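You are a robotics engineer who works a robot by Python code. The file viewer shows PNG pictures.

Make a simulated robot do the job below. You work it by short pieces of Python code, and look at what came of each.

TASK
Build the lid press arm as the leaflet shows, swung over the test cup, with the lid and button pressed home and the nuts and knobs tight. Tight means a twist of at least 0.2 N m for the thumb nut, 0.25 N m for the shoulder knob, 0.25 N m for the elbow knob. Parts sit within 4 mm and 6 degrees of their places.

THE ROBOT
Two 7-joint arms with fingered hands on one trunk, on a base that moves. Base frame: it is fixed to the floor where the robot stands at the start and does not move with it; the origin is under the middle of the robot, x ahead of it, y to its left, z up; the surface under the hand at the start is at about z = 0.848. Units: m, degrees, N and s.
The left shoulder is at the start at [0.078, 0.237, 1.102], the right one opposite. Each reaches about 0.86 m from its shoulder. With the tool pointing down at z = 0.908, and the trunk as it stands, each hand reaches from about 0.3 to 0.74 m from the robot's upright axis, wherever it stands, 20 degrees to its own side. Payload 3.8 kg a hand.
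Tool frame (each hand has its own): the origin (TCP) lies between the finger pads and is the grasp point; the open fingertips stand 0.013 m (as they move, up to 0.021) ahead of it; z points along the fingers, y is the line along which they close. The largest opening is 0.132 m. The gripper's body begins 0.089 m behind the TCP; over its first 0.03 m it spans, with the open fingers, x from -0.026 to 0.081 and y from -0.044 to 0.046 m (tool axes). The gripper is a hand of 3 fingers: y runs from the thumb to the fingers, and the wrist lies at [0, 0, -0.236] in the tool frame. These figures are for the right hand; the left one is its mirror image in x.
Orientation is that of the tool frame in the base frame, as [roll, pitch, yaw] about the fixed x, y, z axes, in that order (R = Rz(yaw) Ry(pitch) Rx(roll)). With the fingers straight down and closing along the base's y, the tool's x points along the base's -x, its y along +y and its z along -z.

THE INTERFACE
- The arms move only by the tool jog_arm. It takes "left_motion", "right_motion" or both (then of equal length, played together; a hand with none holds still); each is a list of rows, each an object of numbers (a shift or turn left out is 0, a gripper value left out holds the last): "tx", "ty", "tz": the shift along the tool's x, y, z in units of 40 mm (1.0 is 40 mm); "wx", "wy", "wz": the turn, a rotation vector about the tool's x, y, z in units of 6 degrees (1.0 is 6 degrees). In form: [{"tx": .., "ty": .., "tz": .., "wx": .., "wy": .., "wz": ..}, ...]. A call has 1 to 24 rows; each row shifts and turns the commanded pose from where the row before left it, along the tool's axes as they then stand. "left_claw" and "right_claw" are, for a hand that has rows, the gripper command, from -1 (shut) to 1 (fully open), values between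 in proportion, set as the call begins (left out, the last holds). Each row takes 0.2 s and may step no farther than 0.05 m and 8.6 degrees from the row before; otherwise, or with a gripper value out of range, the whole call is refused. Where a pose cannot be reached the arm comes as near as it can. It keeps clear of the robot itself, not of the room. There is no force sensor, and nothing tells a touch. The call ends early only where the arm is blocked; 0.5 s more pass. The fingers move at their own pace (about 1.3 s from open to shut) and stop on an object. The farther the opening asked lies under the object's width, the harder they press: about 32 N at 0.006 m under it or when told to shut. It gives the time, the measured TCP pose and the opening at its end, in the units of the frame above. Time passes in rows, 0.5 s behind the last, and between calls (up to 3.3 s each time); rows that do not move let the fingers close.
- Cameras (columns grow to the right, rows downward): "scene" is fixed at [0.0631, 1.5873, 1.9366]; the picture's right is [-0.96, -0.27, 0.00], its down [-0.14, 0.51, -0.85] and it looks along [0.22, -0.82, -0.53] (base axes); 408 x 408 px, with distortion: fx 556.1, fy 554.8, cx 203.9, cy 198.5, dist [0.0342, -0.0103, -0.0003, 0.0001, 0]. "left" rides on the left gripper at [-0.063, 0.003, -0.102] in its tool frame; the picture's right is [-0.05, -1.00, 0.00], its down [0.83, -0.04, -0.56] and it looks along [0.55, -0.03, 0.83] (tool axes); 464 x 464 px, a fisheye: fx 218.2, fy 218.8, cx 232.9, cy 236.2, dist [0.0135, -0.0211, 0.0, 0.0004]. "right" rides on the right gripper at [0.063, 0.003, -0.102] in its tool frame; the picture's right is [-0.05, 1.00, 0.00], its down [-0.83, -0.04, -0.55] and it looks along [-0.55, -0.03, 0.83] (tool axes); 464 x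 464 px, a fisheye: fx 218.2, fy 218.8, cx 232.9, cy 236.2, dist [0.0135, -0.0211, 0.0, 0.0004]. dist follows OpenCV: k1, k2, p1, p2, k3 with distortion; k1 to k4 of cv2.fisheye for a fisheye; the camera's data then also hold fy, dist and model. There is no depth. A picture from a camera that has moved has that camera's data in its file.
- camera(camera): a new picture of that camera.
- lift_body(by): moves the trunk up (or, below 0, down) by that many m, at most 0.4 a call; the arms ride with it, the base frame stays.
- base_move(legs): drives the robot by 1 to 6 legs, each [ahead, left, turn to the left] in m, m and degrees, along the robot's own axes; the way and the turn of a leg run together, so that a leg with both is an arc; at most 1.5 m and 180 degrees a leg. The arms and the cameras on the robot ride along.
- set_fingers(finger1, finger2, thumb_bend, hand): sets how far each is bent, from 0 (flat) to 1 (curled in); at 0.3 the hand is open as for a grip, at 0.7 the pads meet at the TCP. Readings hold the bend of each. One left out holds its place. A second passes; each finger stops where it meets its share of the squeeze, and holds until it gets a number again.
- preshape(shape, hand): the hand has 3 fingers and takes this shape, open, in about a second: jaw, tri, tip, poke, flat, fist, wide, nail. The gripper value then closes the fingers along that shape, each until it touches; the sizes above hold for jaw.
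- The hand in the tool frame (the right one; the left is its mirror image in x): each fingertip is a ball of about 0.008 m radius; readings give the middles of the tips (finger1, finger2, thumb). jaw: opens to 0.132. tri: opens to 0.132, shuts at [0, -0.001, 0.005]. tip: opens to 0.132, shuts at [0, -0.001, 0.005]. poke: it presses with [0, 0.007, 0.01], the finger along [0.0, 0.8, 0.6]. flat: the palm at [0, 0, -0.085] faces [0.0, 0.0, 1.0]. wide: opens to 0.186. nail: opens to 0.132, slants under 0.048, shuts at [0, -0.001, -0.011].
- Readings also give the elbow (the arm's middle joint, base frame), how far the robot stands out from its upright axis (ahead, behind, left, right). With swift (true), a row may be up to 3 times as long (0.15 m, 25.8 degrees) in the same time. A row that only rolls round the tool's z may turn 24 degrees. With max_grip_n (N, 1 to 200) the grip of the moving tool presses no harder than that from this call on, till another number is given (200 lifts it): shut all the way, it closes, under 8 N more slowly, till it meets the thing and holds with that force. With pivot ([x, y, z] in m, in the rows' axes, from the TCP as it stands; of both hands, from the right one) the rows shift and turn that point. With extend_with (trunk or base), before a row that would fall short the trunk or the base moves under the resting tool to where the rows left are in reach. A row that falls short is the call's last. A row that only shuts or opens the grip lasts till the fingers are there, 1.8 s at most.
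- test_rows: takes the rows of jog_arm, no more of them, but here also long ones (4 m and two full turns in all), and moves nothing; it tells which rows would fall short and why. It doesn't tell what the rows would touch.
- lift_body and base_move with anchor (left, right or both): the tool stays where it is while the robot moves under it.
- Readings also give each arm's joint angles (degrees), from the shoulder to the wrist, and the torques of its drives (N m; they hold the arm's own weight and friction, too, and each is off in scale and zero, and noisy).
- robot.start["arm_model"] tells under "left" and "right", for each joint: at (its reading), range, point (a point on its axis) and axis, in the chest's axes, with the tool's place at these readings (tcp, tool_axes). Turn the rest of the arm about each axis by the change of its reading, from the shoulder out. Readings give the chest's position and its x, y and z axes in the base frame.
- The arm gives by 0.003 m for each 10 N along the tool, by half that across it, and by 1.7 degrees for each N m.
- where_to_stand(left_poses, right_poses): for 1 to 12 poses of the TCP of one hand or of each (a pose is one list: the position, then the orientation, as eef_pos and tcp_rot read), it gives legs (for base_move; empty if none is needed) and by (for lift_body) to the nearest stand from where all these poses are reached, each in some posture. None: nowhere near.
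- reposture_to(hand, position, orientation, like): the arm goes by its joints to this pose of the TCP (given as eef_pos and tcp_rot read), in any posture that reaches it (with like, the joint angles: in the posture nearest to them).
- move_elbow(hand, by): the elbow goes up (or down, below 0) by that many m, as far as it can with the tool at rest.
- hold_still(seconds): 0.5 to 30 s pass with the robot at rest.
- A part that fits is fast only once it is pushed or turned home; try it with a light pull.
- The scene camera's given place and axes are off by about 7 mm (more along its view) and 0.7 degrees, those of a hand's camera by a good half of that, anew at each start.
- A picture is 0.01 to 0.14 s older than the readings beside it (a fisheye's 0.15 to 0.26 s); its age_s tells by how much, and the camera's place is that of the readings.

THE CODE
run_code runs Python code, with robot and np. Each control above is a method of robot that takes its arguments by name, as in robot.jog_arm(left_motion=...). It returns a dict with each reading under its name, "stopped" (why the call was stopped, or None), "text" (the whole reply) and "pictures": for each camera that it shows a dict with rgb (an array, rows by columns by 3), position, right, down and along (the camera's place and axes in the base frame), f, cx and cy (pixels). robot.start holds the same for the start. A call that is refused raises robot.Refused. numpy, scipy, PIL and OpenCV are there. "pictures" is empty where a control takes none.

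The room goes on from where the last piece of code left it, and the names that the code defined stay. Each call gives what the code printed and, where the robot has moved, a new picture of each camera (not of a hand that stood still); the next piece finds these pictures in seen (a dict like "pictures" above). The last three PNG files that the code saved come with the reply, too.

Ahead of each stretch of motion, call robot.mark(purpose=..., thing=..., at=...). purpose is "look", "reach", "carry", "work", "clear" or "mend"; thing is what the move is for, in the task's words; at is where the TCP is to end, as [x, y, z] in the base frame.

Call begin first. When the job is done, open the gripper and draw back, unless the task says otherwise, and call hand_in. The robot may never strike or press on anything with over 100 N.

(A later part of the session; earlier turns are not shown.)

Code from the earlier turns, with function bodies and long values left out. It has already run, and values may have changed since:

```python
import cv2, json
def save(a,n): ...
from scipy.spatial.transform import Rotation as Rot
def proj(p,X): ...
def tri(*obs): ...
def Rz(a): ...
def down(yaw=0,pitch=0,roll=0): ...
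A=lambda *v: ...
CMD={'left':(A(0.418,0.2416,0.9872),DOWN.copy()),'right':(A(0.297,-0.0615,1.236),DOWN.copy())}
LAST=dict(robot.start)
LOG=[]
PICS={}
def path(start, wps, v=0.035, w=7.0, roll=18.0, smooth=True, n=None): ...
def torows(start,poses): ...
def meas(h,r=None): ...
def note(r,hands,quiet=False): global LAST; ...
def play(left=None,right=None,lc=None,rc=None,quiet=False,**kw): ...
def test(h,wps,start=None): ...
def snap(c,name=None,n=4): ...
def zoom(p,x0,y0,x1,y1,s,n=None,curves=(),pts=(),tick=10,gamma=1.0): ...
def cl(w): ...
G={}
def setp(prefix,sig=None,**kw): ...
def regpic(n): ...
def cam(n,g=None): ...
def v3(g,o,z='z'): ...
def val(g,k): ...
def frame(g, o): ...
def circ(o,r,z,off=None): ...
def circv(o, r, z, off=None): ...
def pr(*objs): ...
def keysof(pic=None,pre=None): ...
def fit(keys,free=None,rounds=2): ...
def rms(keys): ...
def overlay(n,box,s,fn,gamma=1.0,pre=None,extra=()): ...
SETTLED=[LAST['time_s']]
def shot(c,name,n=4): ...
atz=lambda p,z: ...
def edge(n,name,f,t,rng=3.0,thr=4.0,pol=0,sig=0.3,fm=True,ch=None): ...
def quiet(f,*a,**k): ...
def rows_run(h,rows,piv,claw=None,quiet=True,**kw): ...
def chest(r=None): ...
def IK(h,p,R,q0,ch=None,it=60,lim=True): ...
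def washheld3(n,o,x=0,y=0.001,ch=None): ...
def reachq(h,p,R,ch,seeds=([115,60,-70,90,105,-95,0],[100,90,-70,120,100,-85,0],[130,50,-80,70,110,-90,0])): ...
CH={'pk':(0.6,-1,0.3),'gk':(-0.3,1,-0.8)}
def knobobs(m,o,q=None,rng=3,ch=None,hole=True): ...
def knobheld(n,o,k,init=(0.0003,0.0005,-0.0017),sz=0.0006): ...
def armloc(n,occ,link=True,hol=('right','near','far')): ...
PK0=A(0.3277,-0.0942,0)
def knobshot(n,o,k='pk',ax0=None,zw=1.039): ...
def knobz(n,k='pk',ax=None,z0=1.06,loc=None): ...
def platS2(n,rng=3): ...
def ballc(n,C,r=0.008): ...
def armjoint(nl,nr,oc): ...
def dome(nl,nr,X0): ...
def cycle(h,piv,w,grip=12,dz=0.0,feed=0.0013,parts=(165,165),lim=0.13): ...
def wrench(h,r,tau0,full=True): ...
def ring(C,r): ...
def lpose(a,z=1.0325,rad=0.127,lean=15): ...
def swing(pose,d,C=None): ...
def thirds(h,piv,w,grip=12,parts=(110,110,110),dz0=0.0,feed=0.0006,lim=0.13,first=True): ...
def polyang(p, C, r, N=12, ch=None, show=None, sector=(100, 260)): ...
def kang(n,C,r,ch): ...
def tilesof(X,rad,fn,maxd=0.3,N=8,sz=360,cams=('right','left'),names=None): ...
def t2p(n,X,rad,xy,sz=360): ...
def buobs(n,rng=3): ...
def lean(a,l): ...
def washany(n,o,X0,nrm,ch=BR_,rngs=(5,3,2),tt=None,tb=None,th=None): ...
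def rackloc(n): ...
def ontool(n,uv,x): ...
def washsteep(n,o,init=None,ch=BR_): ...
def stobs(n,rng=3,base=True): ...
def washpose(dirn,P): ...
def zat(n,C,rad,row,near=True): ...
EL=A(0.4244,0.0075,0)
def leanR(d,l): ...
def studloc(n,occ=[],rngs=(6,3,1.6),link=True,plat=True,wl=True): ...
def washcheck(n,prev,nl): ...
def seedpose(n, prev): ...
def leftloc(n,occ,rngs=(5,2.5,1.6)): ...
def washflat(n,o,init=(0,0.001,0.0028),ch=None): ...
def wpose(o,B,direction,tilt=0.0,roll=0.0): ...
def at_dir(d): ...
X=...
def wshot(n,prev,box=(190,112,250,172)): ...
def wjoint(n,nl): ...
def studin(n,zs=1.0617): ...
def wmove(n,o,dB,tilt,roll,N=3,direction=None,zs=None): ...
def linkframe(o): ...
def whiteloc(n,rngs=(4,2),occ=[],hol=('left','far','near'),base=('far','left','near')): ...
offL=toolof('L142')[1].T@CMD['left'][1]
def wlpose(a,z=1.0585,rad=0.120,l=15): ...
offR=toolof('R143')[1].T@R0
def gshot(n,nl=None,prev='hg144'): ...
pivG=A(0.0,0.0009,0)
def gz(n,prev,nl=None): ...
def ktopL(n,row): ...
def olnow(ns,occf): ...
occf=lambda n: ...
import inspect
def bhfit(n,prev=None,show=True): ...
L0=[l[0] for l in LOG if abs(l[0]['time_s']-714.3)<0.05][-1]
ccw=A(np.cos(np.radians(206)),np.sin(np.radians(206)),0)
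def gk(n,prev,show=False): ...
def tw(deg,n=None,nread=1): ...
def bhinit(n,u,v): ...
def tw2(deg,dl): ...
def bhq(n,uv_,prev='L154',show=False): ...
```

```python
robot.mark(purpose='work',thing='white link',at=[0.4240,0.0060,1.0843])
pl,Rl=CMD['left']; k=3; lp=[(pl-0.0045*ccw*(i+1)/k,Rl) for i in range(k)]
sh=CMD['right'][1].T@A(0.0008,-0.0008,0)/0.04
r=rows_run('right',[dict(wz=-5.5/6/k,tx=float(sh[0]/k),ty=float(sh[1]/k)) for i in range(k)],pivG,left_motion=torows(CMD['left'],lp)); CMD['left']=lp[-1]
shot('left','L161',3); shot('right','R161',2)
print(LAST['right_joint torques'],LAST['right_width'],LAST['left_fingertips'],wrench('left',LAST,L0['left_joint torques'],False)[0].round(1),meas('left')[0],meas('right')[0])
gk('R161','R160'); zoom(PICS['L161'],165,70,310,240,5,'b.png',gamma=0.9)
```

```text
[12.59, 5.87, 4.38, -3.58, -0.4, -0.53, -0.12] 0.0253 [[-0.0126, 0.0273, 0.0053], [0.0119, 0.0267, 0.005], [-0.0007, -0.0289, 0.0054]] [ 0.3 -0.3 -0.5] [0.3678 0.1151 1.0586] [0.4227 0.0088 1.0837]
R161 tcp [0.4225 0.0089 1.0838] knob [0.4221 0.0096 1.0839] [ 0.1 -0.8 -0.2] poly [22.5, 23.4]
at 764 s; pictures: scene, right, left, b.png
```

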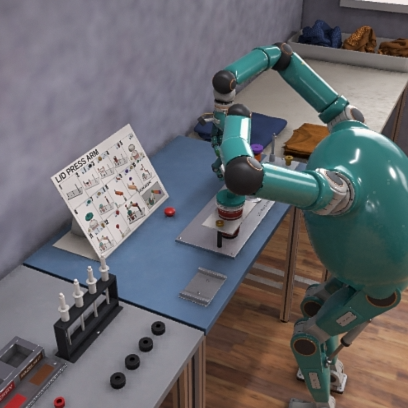

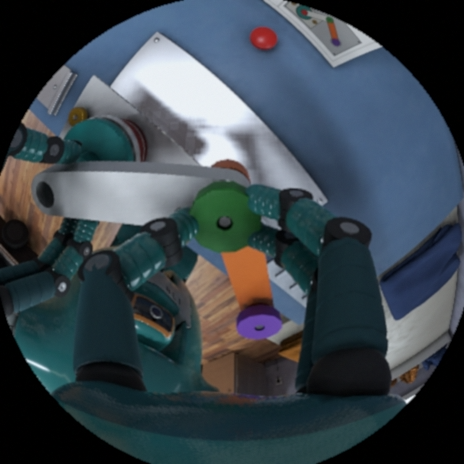

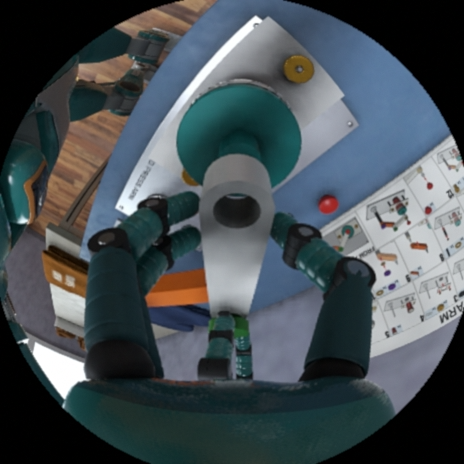

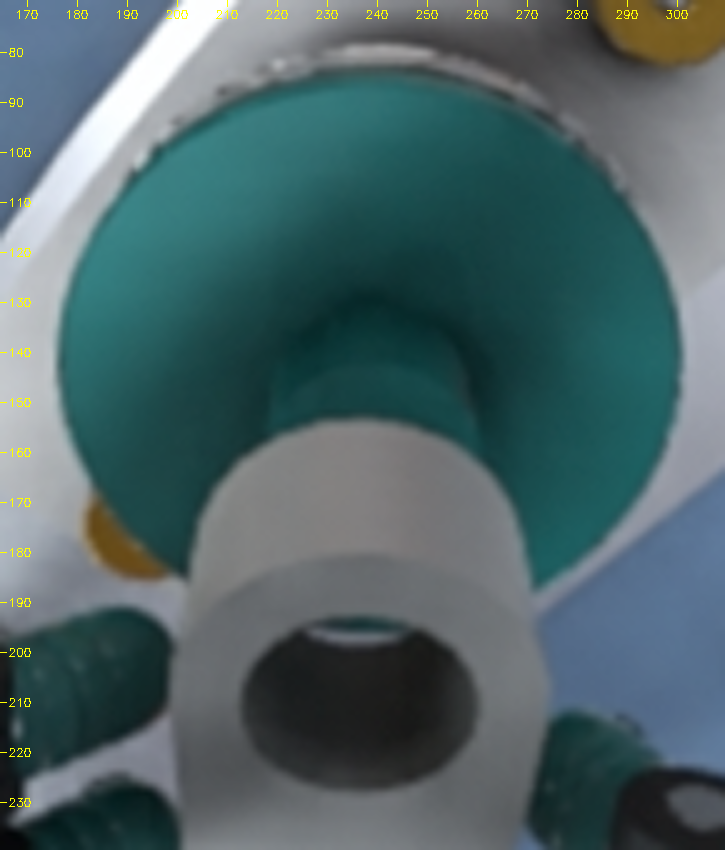

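```python
d=bhq('L161',(236.5,210.5))
robot.mark(purpose='clear',thing='elbow knob',at=[0.4240,0.0060,1.0843])
r=play(right=[CMD['right']]*3,rc=cl(0.056),max_grip_n=30)
shot('left','L162',4); shot('right','R162',4)
print(LAST['right_joint torques'],LAST['right_width'],LAST['left_fingertips'],wrench('left',LAST,L0['left_joint torques'],False)[0].round(1),meas('left')[0],meas('right')[0])
gk('R162','R161'); zoom(PICS['L162'],165,70,310,240,5,'b.png',gamma=0.9); zoom(PICS['R162'],150,140,310,350,4,'a.png',gamma=0.8)
d=bhq('L162',(237.5,210.5))
```

```text
L161 hole-platen along/across [ 0.34  1.69 70.44] [0.3621 0.1356 0.9962] 1.0666
L161/bh_t 25 0.16; L161/bh_eb 15 0.15; L161/bh_tn 5 0.31; L161/bh_b 6 0.26; L161/pU_t 22 0.13; L161/pU_b 26 0.47
right t=766.0 pos [0.4226 0.0067 1.0828] err mm [-1.8  1.2 -1.5] rot err [ 0.2  0.2 -0.4] w 0.0565 q [151.6, 40.1, -95.2, 88.1, 129.6, -85.4, 121.9] tau [13.3, 5.04, 5.29, -3.43, 0.01, -0.06, -0.04]
[13.07, 4.98, 5.27, -3.51, 0.01, -0.06, -0.03] 0.0565 [[-0.0126, 0.0273, 0.0053], [0.0119, 0.0267, 0.005], [-0.0007, -0.0289, 0.0054]] [-0.1  0.1  0.3] [0.3679 0.1148 1.0586] [0.4226 0.0067 1.0829]
R162 tcp [0.4233 0.0066 1.0859] knob [0.4227 0.0088 1.0867] [ 0.9 -2.1 -0.8] poly [22.4, 23.4]
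L162 hole-platen along/across [ 0.51  1.84 70.73] [0.3621 0.1359 0.9962] 1.0669
L162/bh_t 25 0.16; L162/bh_eb 15 0.14; L162/bh_tn 5 0.22; L162/bh_b 6 0.21; L162/pU_t 22 0.13; L162/pU_b 28 0.42
at 767 s; pictures: scene, right, b.png, a.png
```

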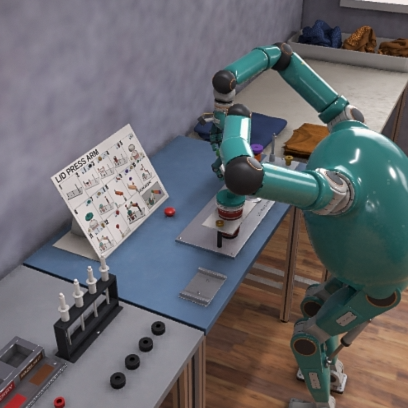

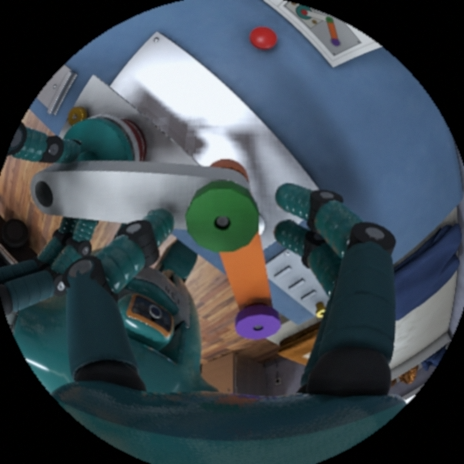

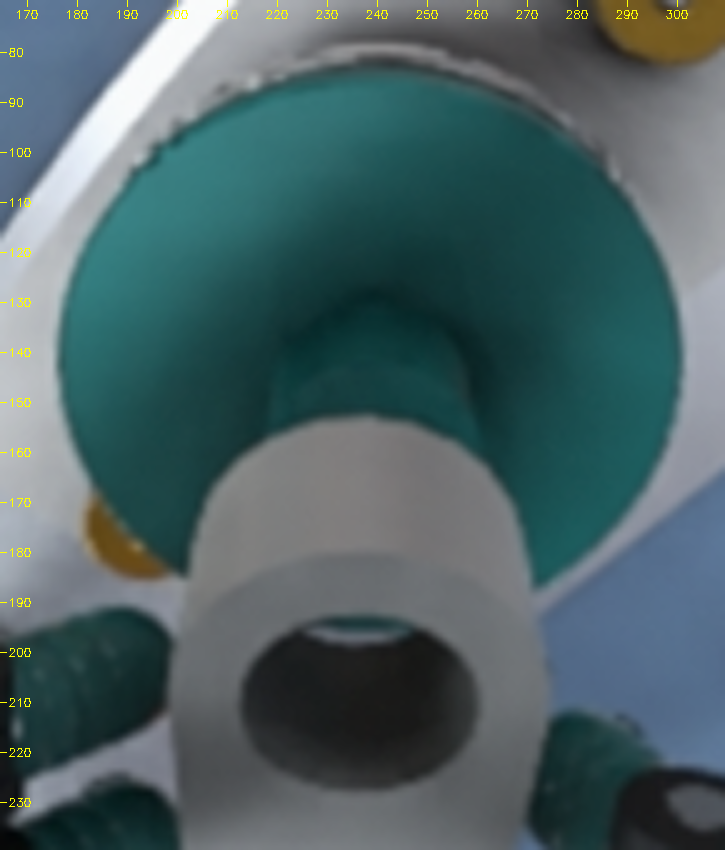

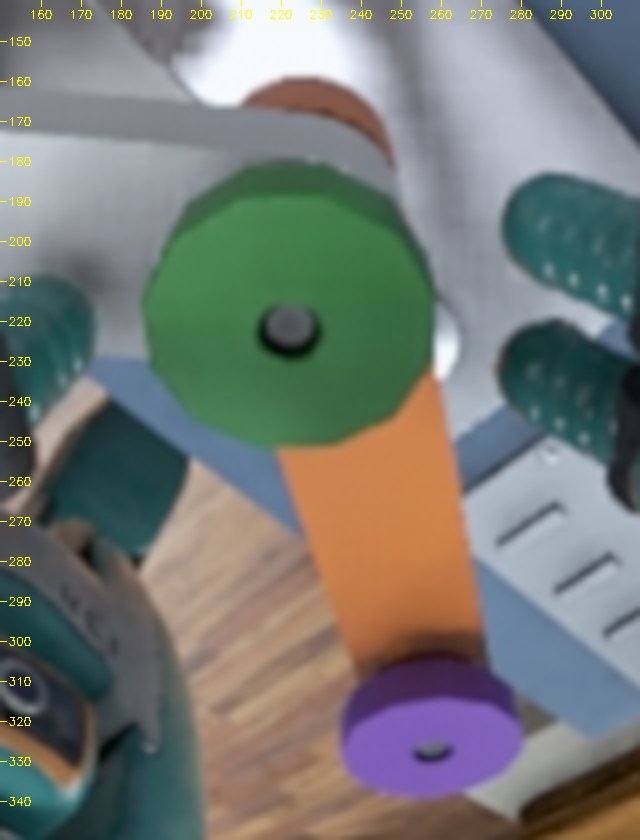

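```python
o='kp162'; n='R162'; setp(o,x=(PK0[0],0.002),y=(PK0[1],0.002),z=(1.0615,0.002)); PICS[n]['occ']=[]
for r_ in (4,2):
    edge(n,o+'_t',circv(o,'pk.r',lambda g:g[o+'.z']-0.0008),np.arange(100,261,5.),rng=r_,ch=CH['pk'],fm=False)
    edge(n,o+'_h',circ(o,'pk.ri',o+'.z'),np.arange(0,360,20.),rng=min(r_,2),fm=False,sig=0.5)
    fit(keysof(n,o+'_'),free=[o+'.'],rounds=2)
pr(o); print([polyang(cam(n),v3(G,o)-A(0,0,0.0008),G['pk.r'],ch=CH['pk'],sector=s) for s in ((100,260),(120,240))])
def redc(n):
    im=PICS[n]['rgb'].astype(int); m=((im[...,0]-im[...,1]>70)&(im[...,1]<70)&(im[...,0]-im[...,2]>55)).astype(np.uint8)
    u=proj(cam(n),A([0.59,0.064,0.855]))[0]; k,lab,st,ce=cv2.connectedComponentsWithStats(m)
    c=[i for i in range(1,k) if np.linalg.norm(ce[i]-u)<25 and st[i,4]>20]
    return (ce[c[0]],st[c[0]]) if c else None
ns=[n for n in ['L94','L142','L153','L162','R138','R145','R152','R154','R158','R159','R162','S98'] if n in PICS]
tl=[]
for n in ns:
    c=redc(n); print(n,c,cam(n)['position'].round(3))
    if c is not None:
        u,v=c[0]; tl.append(zoom(PICS[n],u-20,v-20,int(u-20)+40,int(v-20)+40,6,None,gamma=0.7,tick=0))
while len(tl)%4: tl.append(tl[0]*0)
save(np.vstack([np.hstack(tl[i:i+4]) for i in range(0,len(tl),4)]),'a.png')
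zoom(PICS['L162'],355,150,464,300,7,'b.png',gamma=0.9)
```

```text
kp162 x=326.6(1.1) y=-94.9(0.9) z=1062.6(0.8)
[(np.float64(2.998845999290895), np.float64(0.3936733810780002), np.float64(0.13104553228047988)), (np.float64(1.7112904424453912), np.float64(0.48676283636450424), np.float64(0.16293845624431974))]
L94 (array([303.4276,  51.6102]), array([290,  40,  27,  24, 449], dtype=int32)) [0.466 0.058 1.16 ]
L142 (array([322.9841, 197.3175]), array([315, 190,  17,  15, 189], dtype=int32)) [0.323 0.202 1.175]
L153 (array([327.4143, 204.9429]), array([319, 197,  18,  16, 210], dtype=int32)) [0.326 0.197 1.143]
L162 (array([328.4138, 205.0936]), array([320, 197,  18,  16, 203], dtype=int32)) [0.325 0.197 1.143]
R138 (array([112.4863, 118.3904]), array([103, 109,  20,  21, 292], dtype=int32)) [ 0.432 -0.011  1.209]
R145 (array([141.9373,  84.6959]), array([132,  75,  21,  21, 319], dtype=int32)) [ 0.474 -0.029  1.204]
R152 (array([340.0276, 135.8129]), array([330, 125,  21,  22, 326], dtype=int32)) [0.417 0.067 1.185]
R154 (array([339.1463, 124.9207]), array([329, 114,  21,  22, 328], dtype=int32)) [0.422 0.066 1.186]
R158 (array([329.882 ,  92.9888]), array([319,  82,  22,  23, 356], dtype=int32)) [0.439 0.063 1.186]
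R159 (array([288.3497,  48.5544]), array([276,  38,  25,  22, 386], dtype=int32)) [0.465 0.049 1.188]
R162 (array([263.0541,  37.2887]), array([251,  27,  25,  21, 388], dtype=int32)) [0.474 0.036 1.186]
S98 (array([168.7436, 210.4872]), array([165, 208,   9,   6,  39], dtype=int32)) [0.064 1.584 1.931]
at 767 s; pictures: a.png, b.png
```

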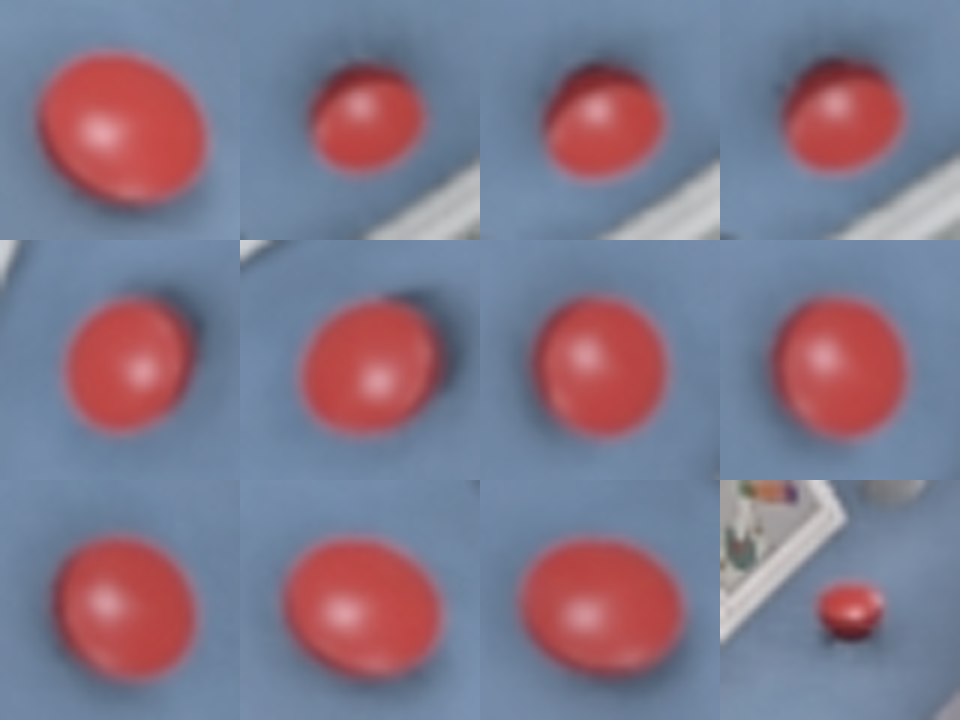

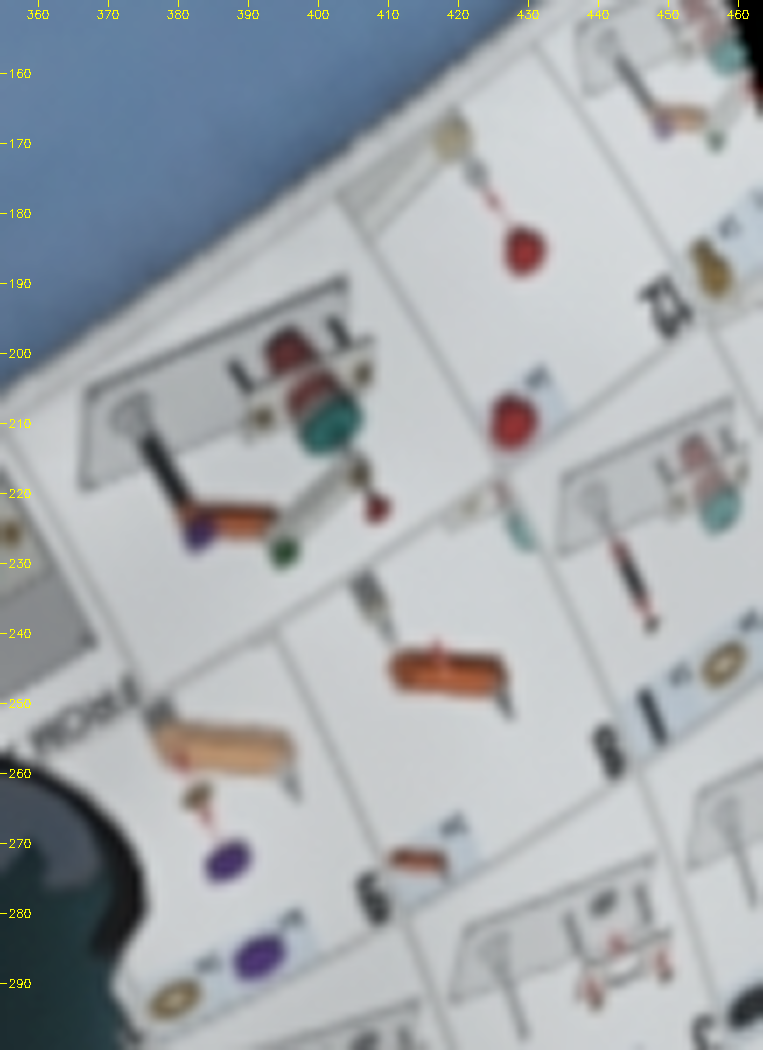

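```python
def ell(o,ka,kc,kz):
    # silhouette of a spheroid (semi-axes a,a,c) with its centre at height kz
    def f(g,c,t):
        O,R=frame(g,o); C=O+R@A(0,0,val(g,kz)); S=A(val(g,ka),val(g,ka),val(g,kc)); e=(R.T@(c-C))/S; d=np.linalg.norm(e); n=e/d
        u=np.cross(n,A(0,0,1.)); u/=np.linalg.norm(u); v=np.cross(u,n); a=np.radians(t)
        X=n/d+np.sqrt(1-1/d**2)*(np.outer(np.cos(a),v)+np.outer(np.sin(a),u))   # t=0: far/top side
        return C+(X*S)@R.T
    return f
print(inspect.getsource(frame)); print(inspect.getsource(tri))
ns=['L94','L142','L153','L162','R138','R145','R152','R154','R158','R159']
RED=(1,-0.5,-0.5)
setp('bt',x=(0.59,0.01),y=(0.064,0.01),z=(0.858,0.01),a0=(0.017,0.005),c0=(0.009,0.005))
X=tri([cam(n) for n in ns],[redc(n)[0] for n in ns]); print(X)
```

```text
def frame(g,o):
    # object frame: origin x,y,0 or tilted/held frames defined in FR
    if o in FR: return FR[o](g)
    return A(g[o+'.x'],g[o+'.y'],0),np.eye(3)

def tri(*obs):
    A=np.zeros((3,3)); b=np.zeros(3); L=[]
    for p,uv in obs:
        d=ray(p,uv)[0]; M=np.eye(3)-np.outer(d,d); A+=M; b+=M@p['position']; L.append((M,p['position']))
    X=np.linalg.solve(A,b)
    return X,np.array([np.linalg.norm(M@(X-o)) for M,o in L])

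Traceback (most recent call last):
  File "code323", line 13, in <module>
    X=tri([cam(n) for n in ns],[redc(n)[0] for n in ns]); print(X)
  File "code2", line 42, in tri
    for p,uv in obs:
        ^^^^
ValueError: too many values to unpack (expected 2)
at 767 s; pictures: none, as the robot has not moved
```

```python
X,res=tri(*[(cam(n),redc(n)[0]) for n in ns]); print(X,res.round(4))
setp('bt',x=(X[0],0.01),y=(X[1],0.01),z=(X[2],0.01),a0=(0.018,0.005),c0=(0.009,0.005))
for r_ in (4,2):
    for n in ns:
        PICS[n]['occ']=[]; edge(n,'bt_o',ell('bt','bt.a0','bt.c0','bt.z'),np.arange(-130,131,13.),rng=r_,ch=RED,fm=False)
    ks=[(n,'bt_o') for n in ns]; fit(ks,free=['bt.'],rounds=2)
rms(ks); pr('bt')
p=snap('scene','S163',16); regpic('S163')
tl=[]
for n in ns+['S163']:
    u,v=proj(cam(n),v3(G,'bt')[None])[0]; c=cam(n); cv=[proj(c,ell('bt','bt.a0','bt.c0','bt.z')(G,c['position'],np.arange(0,361,10.)))]
    h=20 if n[0]!='S' else 10
    tl.append(zoom(PICS[n],u-h,v-h,int(u-h)+2*h,int(v-h)+2*h,120//h,None,cv,gamma=0.7,tick=0))
tl.append(zoom(PICS[n],u-h,v-h,int(u-h)+2*h,int(v-h)+2*h,120//h,None,gamma=0.6,tick=0))
save(np.vstack([np.hstack(tl[i:i+4]) for i in range(0,len(tl),4)]),'a.png')
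# best close view of the leaflet's step 11 and 12
import glob; print(glob.glob('*.png')); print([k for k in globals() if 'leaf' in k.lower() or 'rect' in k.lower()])
```

```text
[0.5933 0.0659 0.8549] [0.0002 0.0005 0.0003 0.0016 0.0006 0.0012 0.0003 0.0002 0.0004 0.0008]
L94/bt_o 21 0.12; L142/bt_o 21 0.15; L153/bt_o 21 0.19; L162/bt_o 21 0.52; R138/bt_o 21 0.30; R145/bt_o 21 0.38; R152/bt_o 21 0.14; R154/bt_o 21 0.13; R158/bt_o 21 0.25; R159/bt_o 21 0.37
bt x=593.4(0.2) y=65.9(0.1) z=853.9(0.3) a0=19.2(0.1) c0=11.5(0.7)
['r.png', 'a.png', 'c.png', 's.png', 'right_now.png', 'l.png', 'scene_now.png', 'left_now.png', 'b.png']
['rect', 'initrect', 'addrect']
at 767 s; pictures: a.png
```

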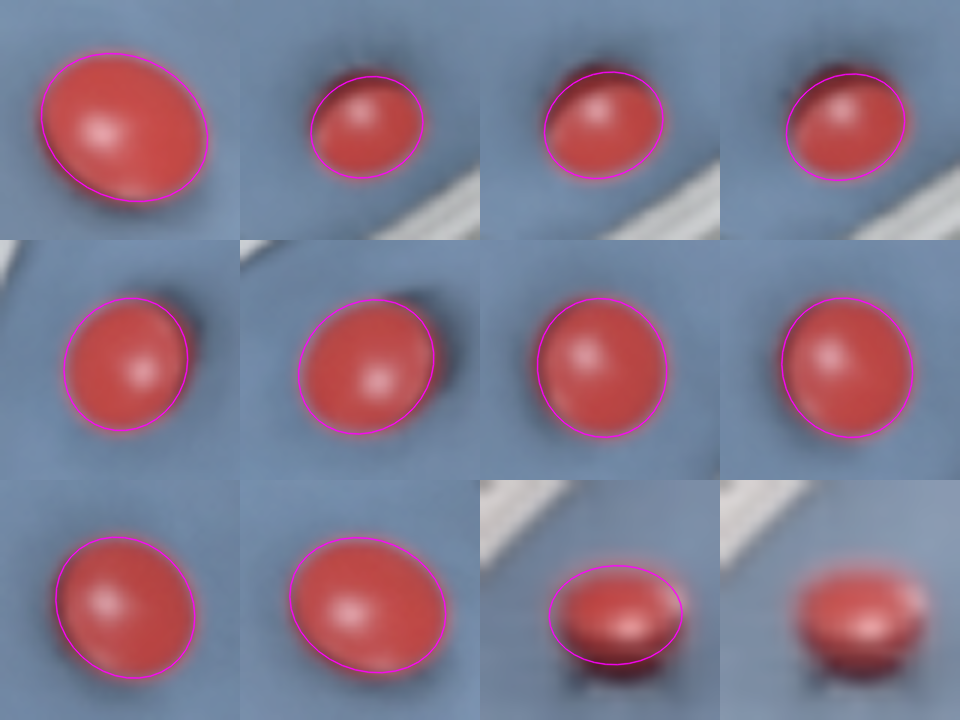

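```python
print([j['range'] for j in robot.start['arm_model']['right']['joints']] if 'joints' in robot.start['arm_model']['right'] else robot.start['arm_model']['right'])
print(np.degrees(Rot.from_matrix(offR).as_rotvec()),np.degrees(Rot.from_matrix(offL).as_rotvec()))
pr('bu'); print([k for k in G if k.startswith(('rod','ro.','sock'))])
BU=A(G['bu.x'],G['bu.y'],0); ROD=A(0.3095,-0.4129,0); BH=A(0.3625,0.1345,0); BT=A(0.5934,0.0659,0)
for yaw in (-15,10,26):
    print('yaw',yaw); R=down(yaw)@offR
    test('right',[(atz(EL,1.13),down(-40)@offR),(A(0.36,-0.2,1.12),down(yaw)@offR),(atz(BU,1.0),R),(atz(BU,0.875),R)])
```

```text
{'at': [148.1, 53.31, -56.36, 98.93, 136.9, -115.16, 7.18], 'range': [[-66.0, 170.0], [-23.0, 147.0], [-147.0, 147.0], [2.0, 144.0], [-164.0, 164.0], [-115.0, 115.0], [-172.0, 172.0]], 'point': [[0.02, -0.1739, 0.0], [0.0308, -0.2318, 0.036], [0.0721, -0.2666, 0.1162], [0.1622, -0.3228, 0.3176], [0.1475, -0.2439, 0.3768], [0.0919, -0.0622, 0.4465], [0.1141, -0.0622, 0.3962]], 'axis': [[0.0, -0.9553, 0.2955], [0.849, -0.1562, -0.5048], [0.4269, -0.3605, 0.8294], [-0.8794, -0.3795, 0.2876], [-0.2747, 0.8977, 0.3444], [0.9078, 0.1242, 0.4006], [0.4036, 0.0009, -0.9149]], 'slides': [False, False, False, False, False, False, False], 'tcp': [0.1873, -0.062, 0.2303], 'tool_axes': [[-0.9149, 0.0008, -0.4036], [0.0003, 1.0, 0.0011], [0.4036, 0.0009, -0.9149]]}
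[ 0.3333  0.3959 -0.5278] [ 0.0511  0.0178 -0.2552]
bu x=241.6(0.0) y=-394.3(0.1) z=879.2(0.1) r=15.6(0.0) ri=6.3(0.0) zf=870.1(0.1) rs=10.3(0.0) z0=848.5(0.1)
[]
yaw -15
every row is in reach
right fingertips at the last pose, as now bent (base frame): [[0.233, -0.353, 0.869], [0.256, -0.358, 0.868], [0.226, -0.426, 0.87]]
yaw 10
every row is in reach
right fingertips at the last pose, as now bent (base frame): [[0.217, -0.357, 0.869], [0.241, -0.352, 0.868], [0.242, -0.427, 0.87]]
yaw 26
every row is in reach
right fingertips at the last pose, as now bent (base frame): [[0.209, -0.363, 0.869], [0.23, -0.352, 0.869], [0.252, -0.424, 0.869]]
at 767 s; pictures: scene
```

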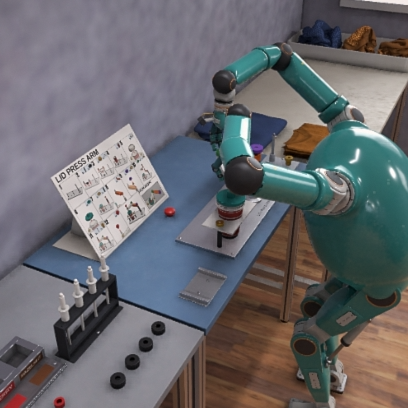

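```python
def yawof(R): return np.degrees(np.arctan2(-R[1,0],-R[0,0]))
print(yawof(CMD['right'][1]),yawof(down(20)),yawof(CMD['left'][1]))
ch=chest(LAST)
for yaw in (-15,26):
  for P in (atz(BU,0.877),atz(ROD,0.952),atz(ROD,1.0),A(0.40,-0.2,1.2),atz(BH,1.075),atz(BH,1.11),atz(BH,1.20)):
    q,e=IK('right',P,down(yaw),np.r_[LAST['right_joint angles'][:6],0],ch); print(yaw,P.round(3),q.round(0),round(e,4))
for yaw in (116,140):
  for P in (atz(BT,0.855),atz(BT,1.0),atz(BH,1.13),atz(BH,1.16),atz(BH+0.12*A(np.cos(np.radians(yaw)),np.sin(np.radians(yaw)),0),1.06)):
    q,e=IK('left',P,down(yaw),LAST['left_joint angles'],ch); print('L',yaw,P.round(3),q.round(0),round(e,4))
test('right',[(atz(EL,1.13),down(-80)),(atz(BH,1.20),down(0)),(atz(BH,1.20),down(26)),(atz(BH,1.08),down(26))])
test('left',[(CMD['left'][0]+A(0,0,0.05),CMD['left'][1]),(A(0.5,0.15,1.08),down(120)),(atz(BT,0.95),down(125)),(atz(BT,0.855),down(125))])
```

```text
-141.97119733968972 19.999999999999996 116.50784751649988
-15 [ 0.242 -0.394  0.877] [ 160.  133. -138.  142.   87.  -92.  -38.] 0.0
-15 [ 0.31  -0.413  0.952] [ 140.  116. -109.  127.  104.  -89.  -43.] 0.0001
-15 [ 0.31  -0.413  1.   ] [ 145.  116. -105.  124.  109.  -97.  -43.] 0.0
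-15 [ 0.4 -0.2  1.2] [ 158.   69.  -93.   91.  131. -107.  -22.] 0.0
-15 [0.362 0.134 1.075] [155.  21. -91.  78. 133. -84.   5.] 0.0
-15 [0.362 0.134 1.11 ] [157.  21. -90.  73. 135. -89.   2.] 0.0
-15 [0.362 0.134 1.2  ] [ 163.   18.  -88.   55.  138. -103.   -4.] 0.0
26 [ 0.242 -0.394  0.877] [ 162.  134. -140.  142.   87.  -93.  -79.] 0.0
26 [ 0.31  -0.413  0.952] [ 134.  116. -104.  128.  105.  -88.  -84.] 0.0
26 [ 0.31  -0.413  1.   ] [139. 115. -99. 125. 110. -96. -84.] 0.0
26 [ 0.4 -0.2  1.2] [ 152.   69.  -85.   91.  128. -110.  -60.] 0.0
26 [0.362 0.134 1.075] [151.  21. -84.  78. 127. -88. -33.] 0.0
26 [0.362 0.134 1.11 ] [153.  20. -83.  73. 129. -93. -35.] 0.0
26 [0.362 0.134 1.2  ] [ 160.   17.  -80.   55.  132. -106.  -42.] 0.0001
L 116 [0.593 0.066 0.855] [120.  45. -99.  73. -72.  74.  80.] 0.0001
L 116 [0.593 0.066 1.   ] [132.  47. -95.  68. -65.  89.  77.] 0.0
L 116 [0.362 0.134 1.13 ] [151.  76. -86. 115. -49.  99. 104.] 0.0
L 116 [0.362 0.134 1.16 ] [154.  75. -85. 110. -47. 103. 103.] 0.0
L 116 [0.31  0.242 1.06 ] [147. 102. -87. 136. -53.  98.  97.] 0.0
L 140 [0.593 0.066 0.855] [ 121.   45. -101.   73.  -71.   73.  104.] 0.0
L 140 [0.593 0.066 1.   ] [133.  47. -97.  68. -64.  88. 100.] 0.0
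L 140 [0.362 0.134 1.13 ] [154.  76. -89. 115. -48.  98. 127.] 0.0
L 140 [0.362 0.134 1.16 ] [156.  75. -88. 110. -46. 102. 126.] 0.0001
L 140 [0.271 0.212 1.06 ] [153.  98. -87. 142. -47.  94. 131.] 0.0
right hand would fall short: row 2, 3, 4 (row 2: the arm would meet the other arm; short by 0.095 m and 48.0 degrees; no clear posture reaches the last pose from here; it does with the base 0.1 m ahead and 0.0 to the left; it does with the tool turned by [5.0, 14.0, 0.0] degrees about the base axes; with extend_with the robot looks for a place from which the rows are in reach)
right fingertips at the last pose, as now bent (base frame): [[0.336, 0.163, 1.076], [0.357, 0.175, 1.076], [0.378, 0.103, 1.076]]
every row is in reach
left fingertips at the last pose, as now bent (base frame): [[0.564, 0.059, 0.85], [0.578, 0.039, 0.849], [0.617, 0.081, 0.85]]
at 767 s; pictures: scene
```

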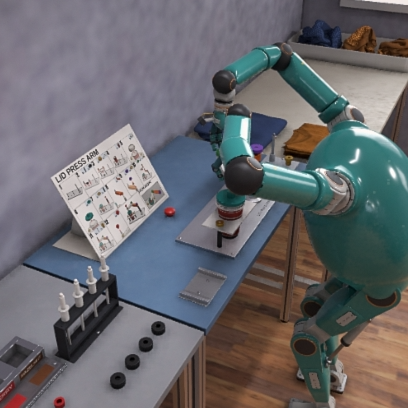

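```python
robot.mark(purpose='clear',thing='elbow knob',at=[0.424,0.006,1.125])
pl,Rl=CMD['left']; pr_,Rr=CMD['right']
r=play(left=path(CMD['left'],[(pl-0.0017*ccw,Rl)],n=3),right=path(CMD['right'],[(pr_+A(0,0,0.04),Rr)],v=0.02,n=3))
shot('left','L163',4); zoom(PICS['L163'],165,70,310,240,5,'b.png',gamma=0.9)
d=bhq('L163',(237.5,210.5))
```

```text
left t=767.5 pos [0.3708 0.1152 1.0573] err mm [ 0.2 -1.  -1.2] rot err [ 0.2 -0.1 -0.2] w 0.0384 q [143.4, 85.2, -86.5, 130.7, -59.9, 76.3, 106.3] tau [9.41, -0.32, 4.65, -3.21, -0.06, -0.28, -0.01]
right t=767.5 pos [0.4221 0.0069 1.125 ] err mm [-2.3  1.4  0.7] rot err [ 0.3  0.2 -0.4] w 0.0565 q [153.7, 39.8, -93.0, 82.8, 131.4, -91.1, 119.9] tau [13.21, 4.78, 5.12, -3.5, 0.04, -0.11, -0.05]
L163 hole-platen along/across [ 0.38  1.28 70.86] [0.3619 0.1352 0.9963] 1.0671
L163/bh_t 25 0.16; L163/bh_eb 15 0.15; L163/bh_tn 4 0.28; L163/bh_b 6 0.19; L163/pU_t 22 0.16; L163/pU_b 27 0.51
at 768 s; pictures: scene, right, b.png
```

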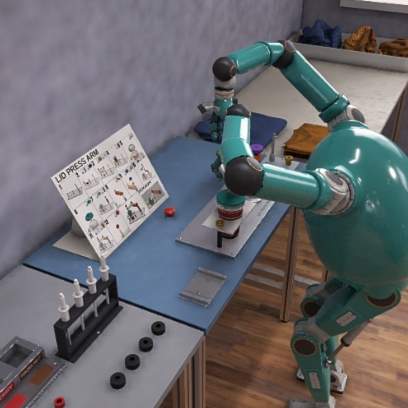

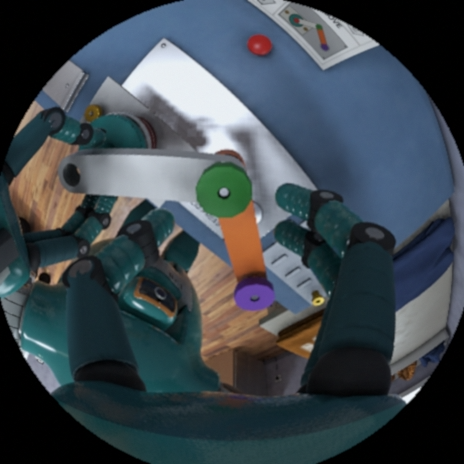

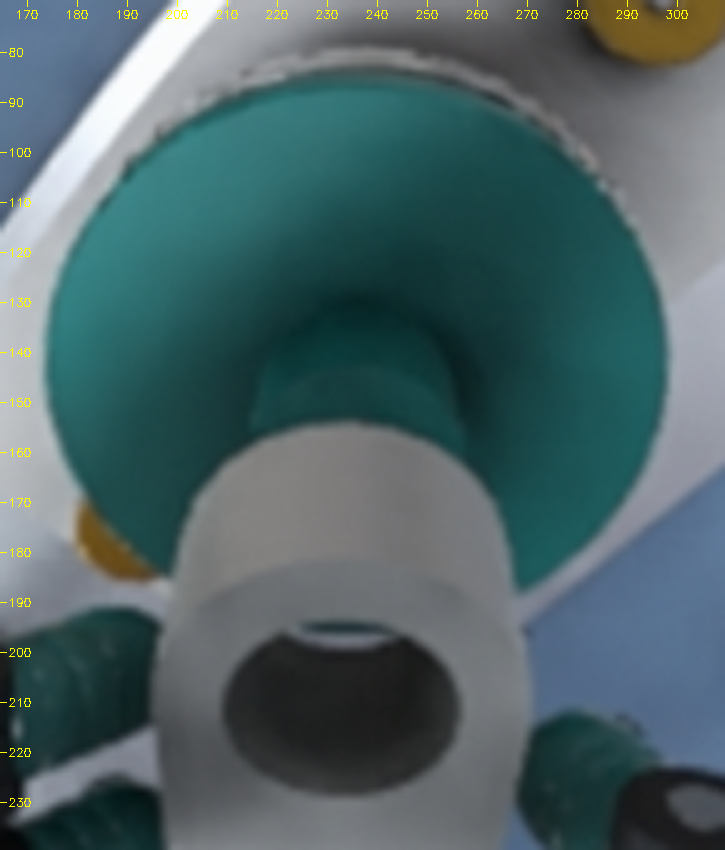

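```python
robot.mark(purpose='work',thing='white link',at=[0.372,0.1168,1.0585])
pl,Rl=CMD['left']
r=play(left=path(CMD['left'],[(pl-0.0016*ccw,Rl)],n=2))
shot('left','L164',4); zoom(PICS['L164'],165,70,310,240,5,'b.png',gamma=0.9)
d=bhq('L164',(233,211)); print(wrench('left',LAST,L0['left_joint torques'],False)[0].round(1),LAST['left_fingertips'])
```

```text
left t=768.6 pos [0.3715 0.1161 1.0581] err mm [-0.6 -0.8 -0.4] rot err [ 0.2 -0.1 -0.2] w 0.0387 q [143.3, 85.2, -86.5, 130.5, -60.0, 76.3, 106.1] tau [9.4, -1.79, 4.12, -3.51, -0.21, -0.2, -0.04]
L164 hole-platen along/across [-0.7  -0.27 70.97] [0.3618 0.1354 0.9962] 1.0672
L164/bh_t 25 0.29; L164/bh_eb 15 0.20; L164/bh_tn 5 0.61; L164/bh_b 6 0.17; L164/pU_t 22 0.08; L164/pU_b 28 0.51
[0.  0.1 1.2] [[-0.0126, 0.0273, 0.0053], [0.0119, 0.0267, 0.005], [-0.0007, -0.0289, 0.0054]]
at 769 s; pictures: scene, b.png
```

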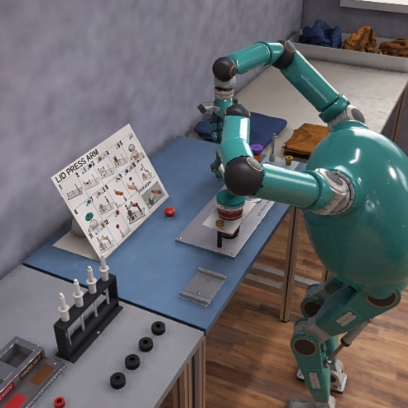

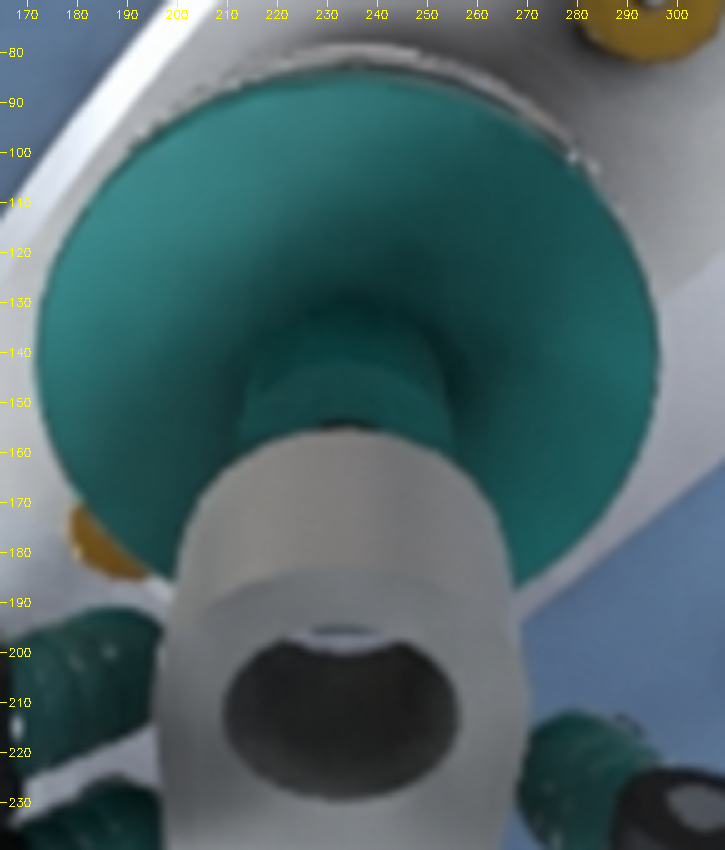

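```python
robot.mark(purpose='reach',thing='brass bushing and red button',at=[0.2416,-0.3943,0.925])
pl,Rl=CMD['left']; RB=down(120)@offL; RR=down(-15)@offR
lp=[CMD['left']]+path(CMD['left'],[(pl+A(0,0,0.048),Rl,0.022),(A(0.47,0.115,1.10),lean(118,6)@offL),(A(0.575,0.075,1.0),RB),(atz(BT,0.905),RB,0.03)],v=0.04)
rp=path(CMD['right'],[(A(0.375,-0.17,1.115),down(-85)@offR),(A(0.262,-0.365,1.03),down(-22)@offR),(atz(BU,0.985),RR),(atz(BU,0.925),RR,0.025)],v=0.04,w=7.5)
print(len(lp),len(rp))
t=robot.test_rows(left_motion=torows(CMD['left'],(lp+[lp[-1]]*24)[:24]),right_motion=torows(CMD['right'],(rp+[rp[-1]]*24)[:24])); print(t['text'])
if 'every row is in reach' in t['text'] and len(rp)<=24:
    r=play(left=lp,right=rp,lc=cl(0.058),rc=cl(0.048))
    shot('left','L165'); shot('right','R165')
    zoom(PICS['L165'],130,100,340,310,4,'a.png',gamma=0.8); zoom(PICS['R165'],130,100,340,310,4,'b.png',gamma=0.8)
```

```text
14 21
every row is in reach
left fingertips at the last pose, as now bent (base frame): [[0.564, 0.061, 0.899], [0.575, 0.04, 0.899], [0.618, 0.079, 0.9]]
right fingertips at the last pose, as now bent (base frame): [[0.233, -0.353, 0.918], [0.257, -0.358, 0.918], [0.226, -0.426, 0.919]]
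left t=773.8 pos [0.5926 0.0638 0.904 ] err mm [-0.8 -2.1 -1. ] rot err [ 0.2 -0.3 -0.7] w 0.0575 q [123.7, 46.3, -97.5, 73.2, -70.5, 78.5, 83.9] tau [19.07, 4.3, 4.73, -1.81, -0.03, -0.08, 0.0]
right t=773.8 pos [ 0.2347 -0.3895  0.9231] err mm [-6.9  4.8 -1.9] rot err [ 0.4  0.4 -0.4] w 0.0475 q [120.7, 126.6, -94.6, 143.3, 103.2, -84.0, -39.5] tau [2.07, 0.67, 5.33, -0.98, 0.12, -0.15, 0.0]
at 774 s; pictures: scene, right, left, a.png, b.png
```

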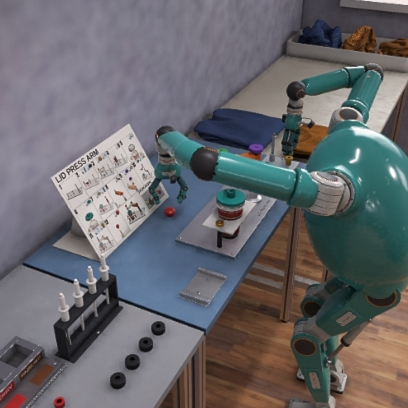

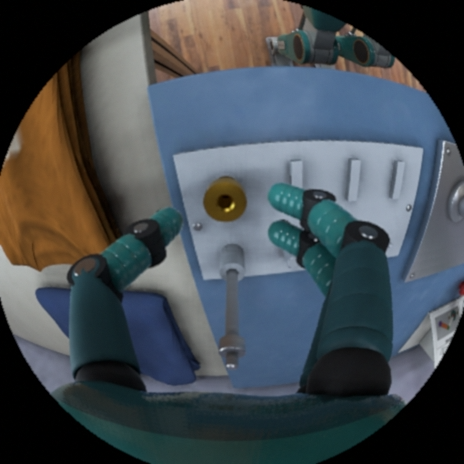

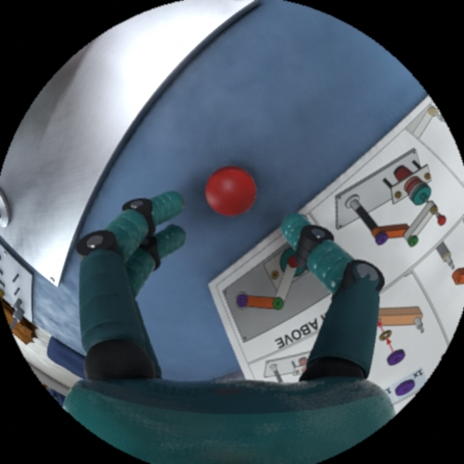

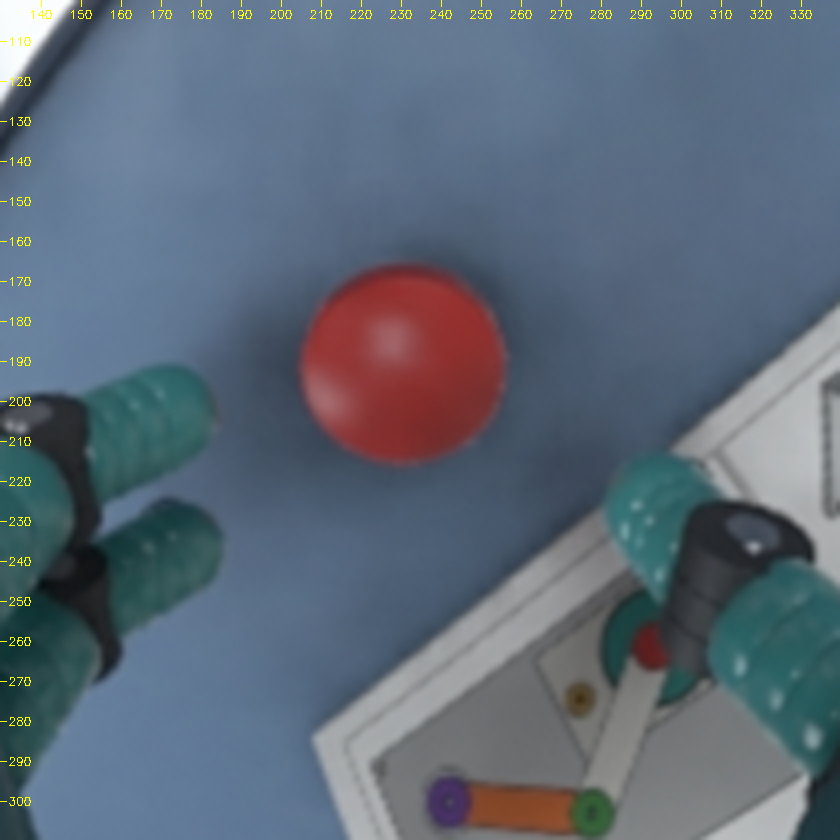

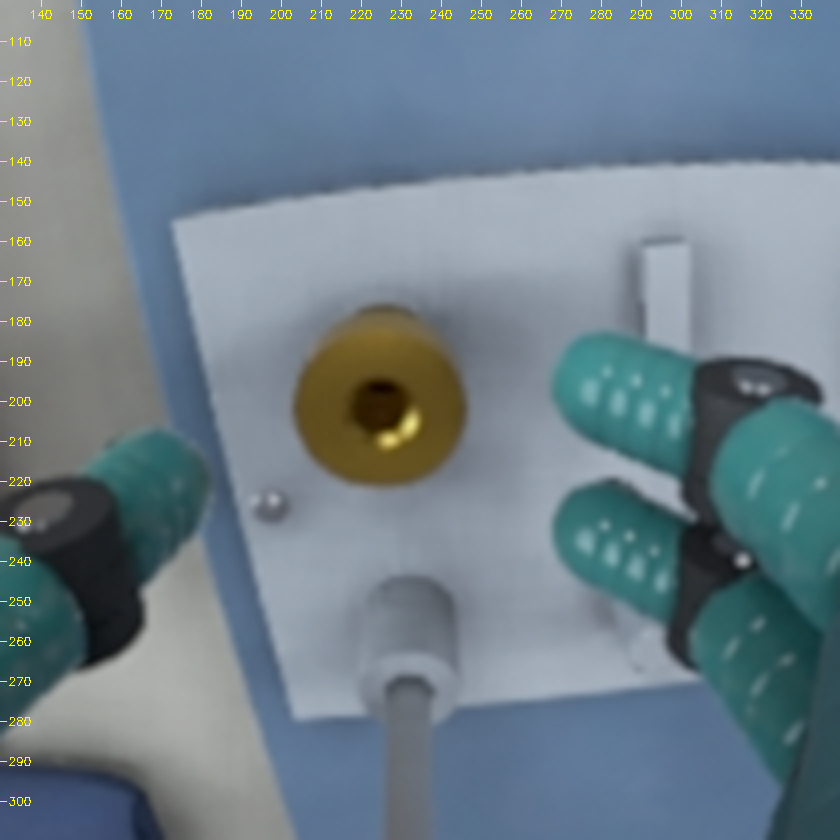

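```python
zoom(PICS['R165'],200,235,265,380,7,'b.png',gamma=0.9)
```

```text
at 774 s; pictures: b.png
```

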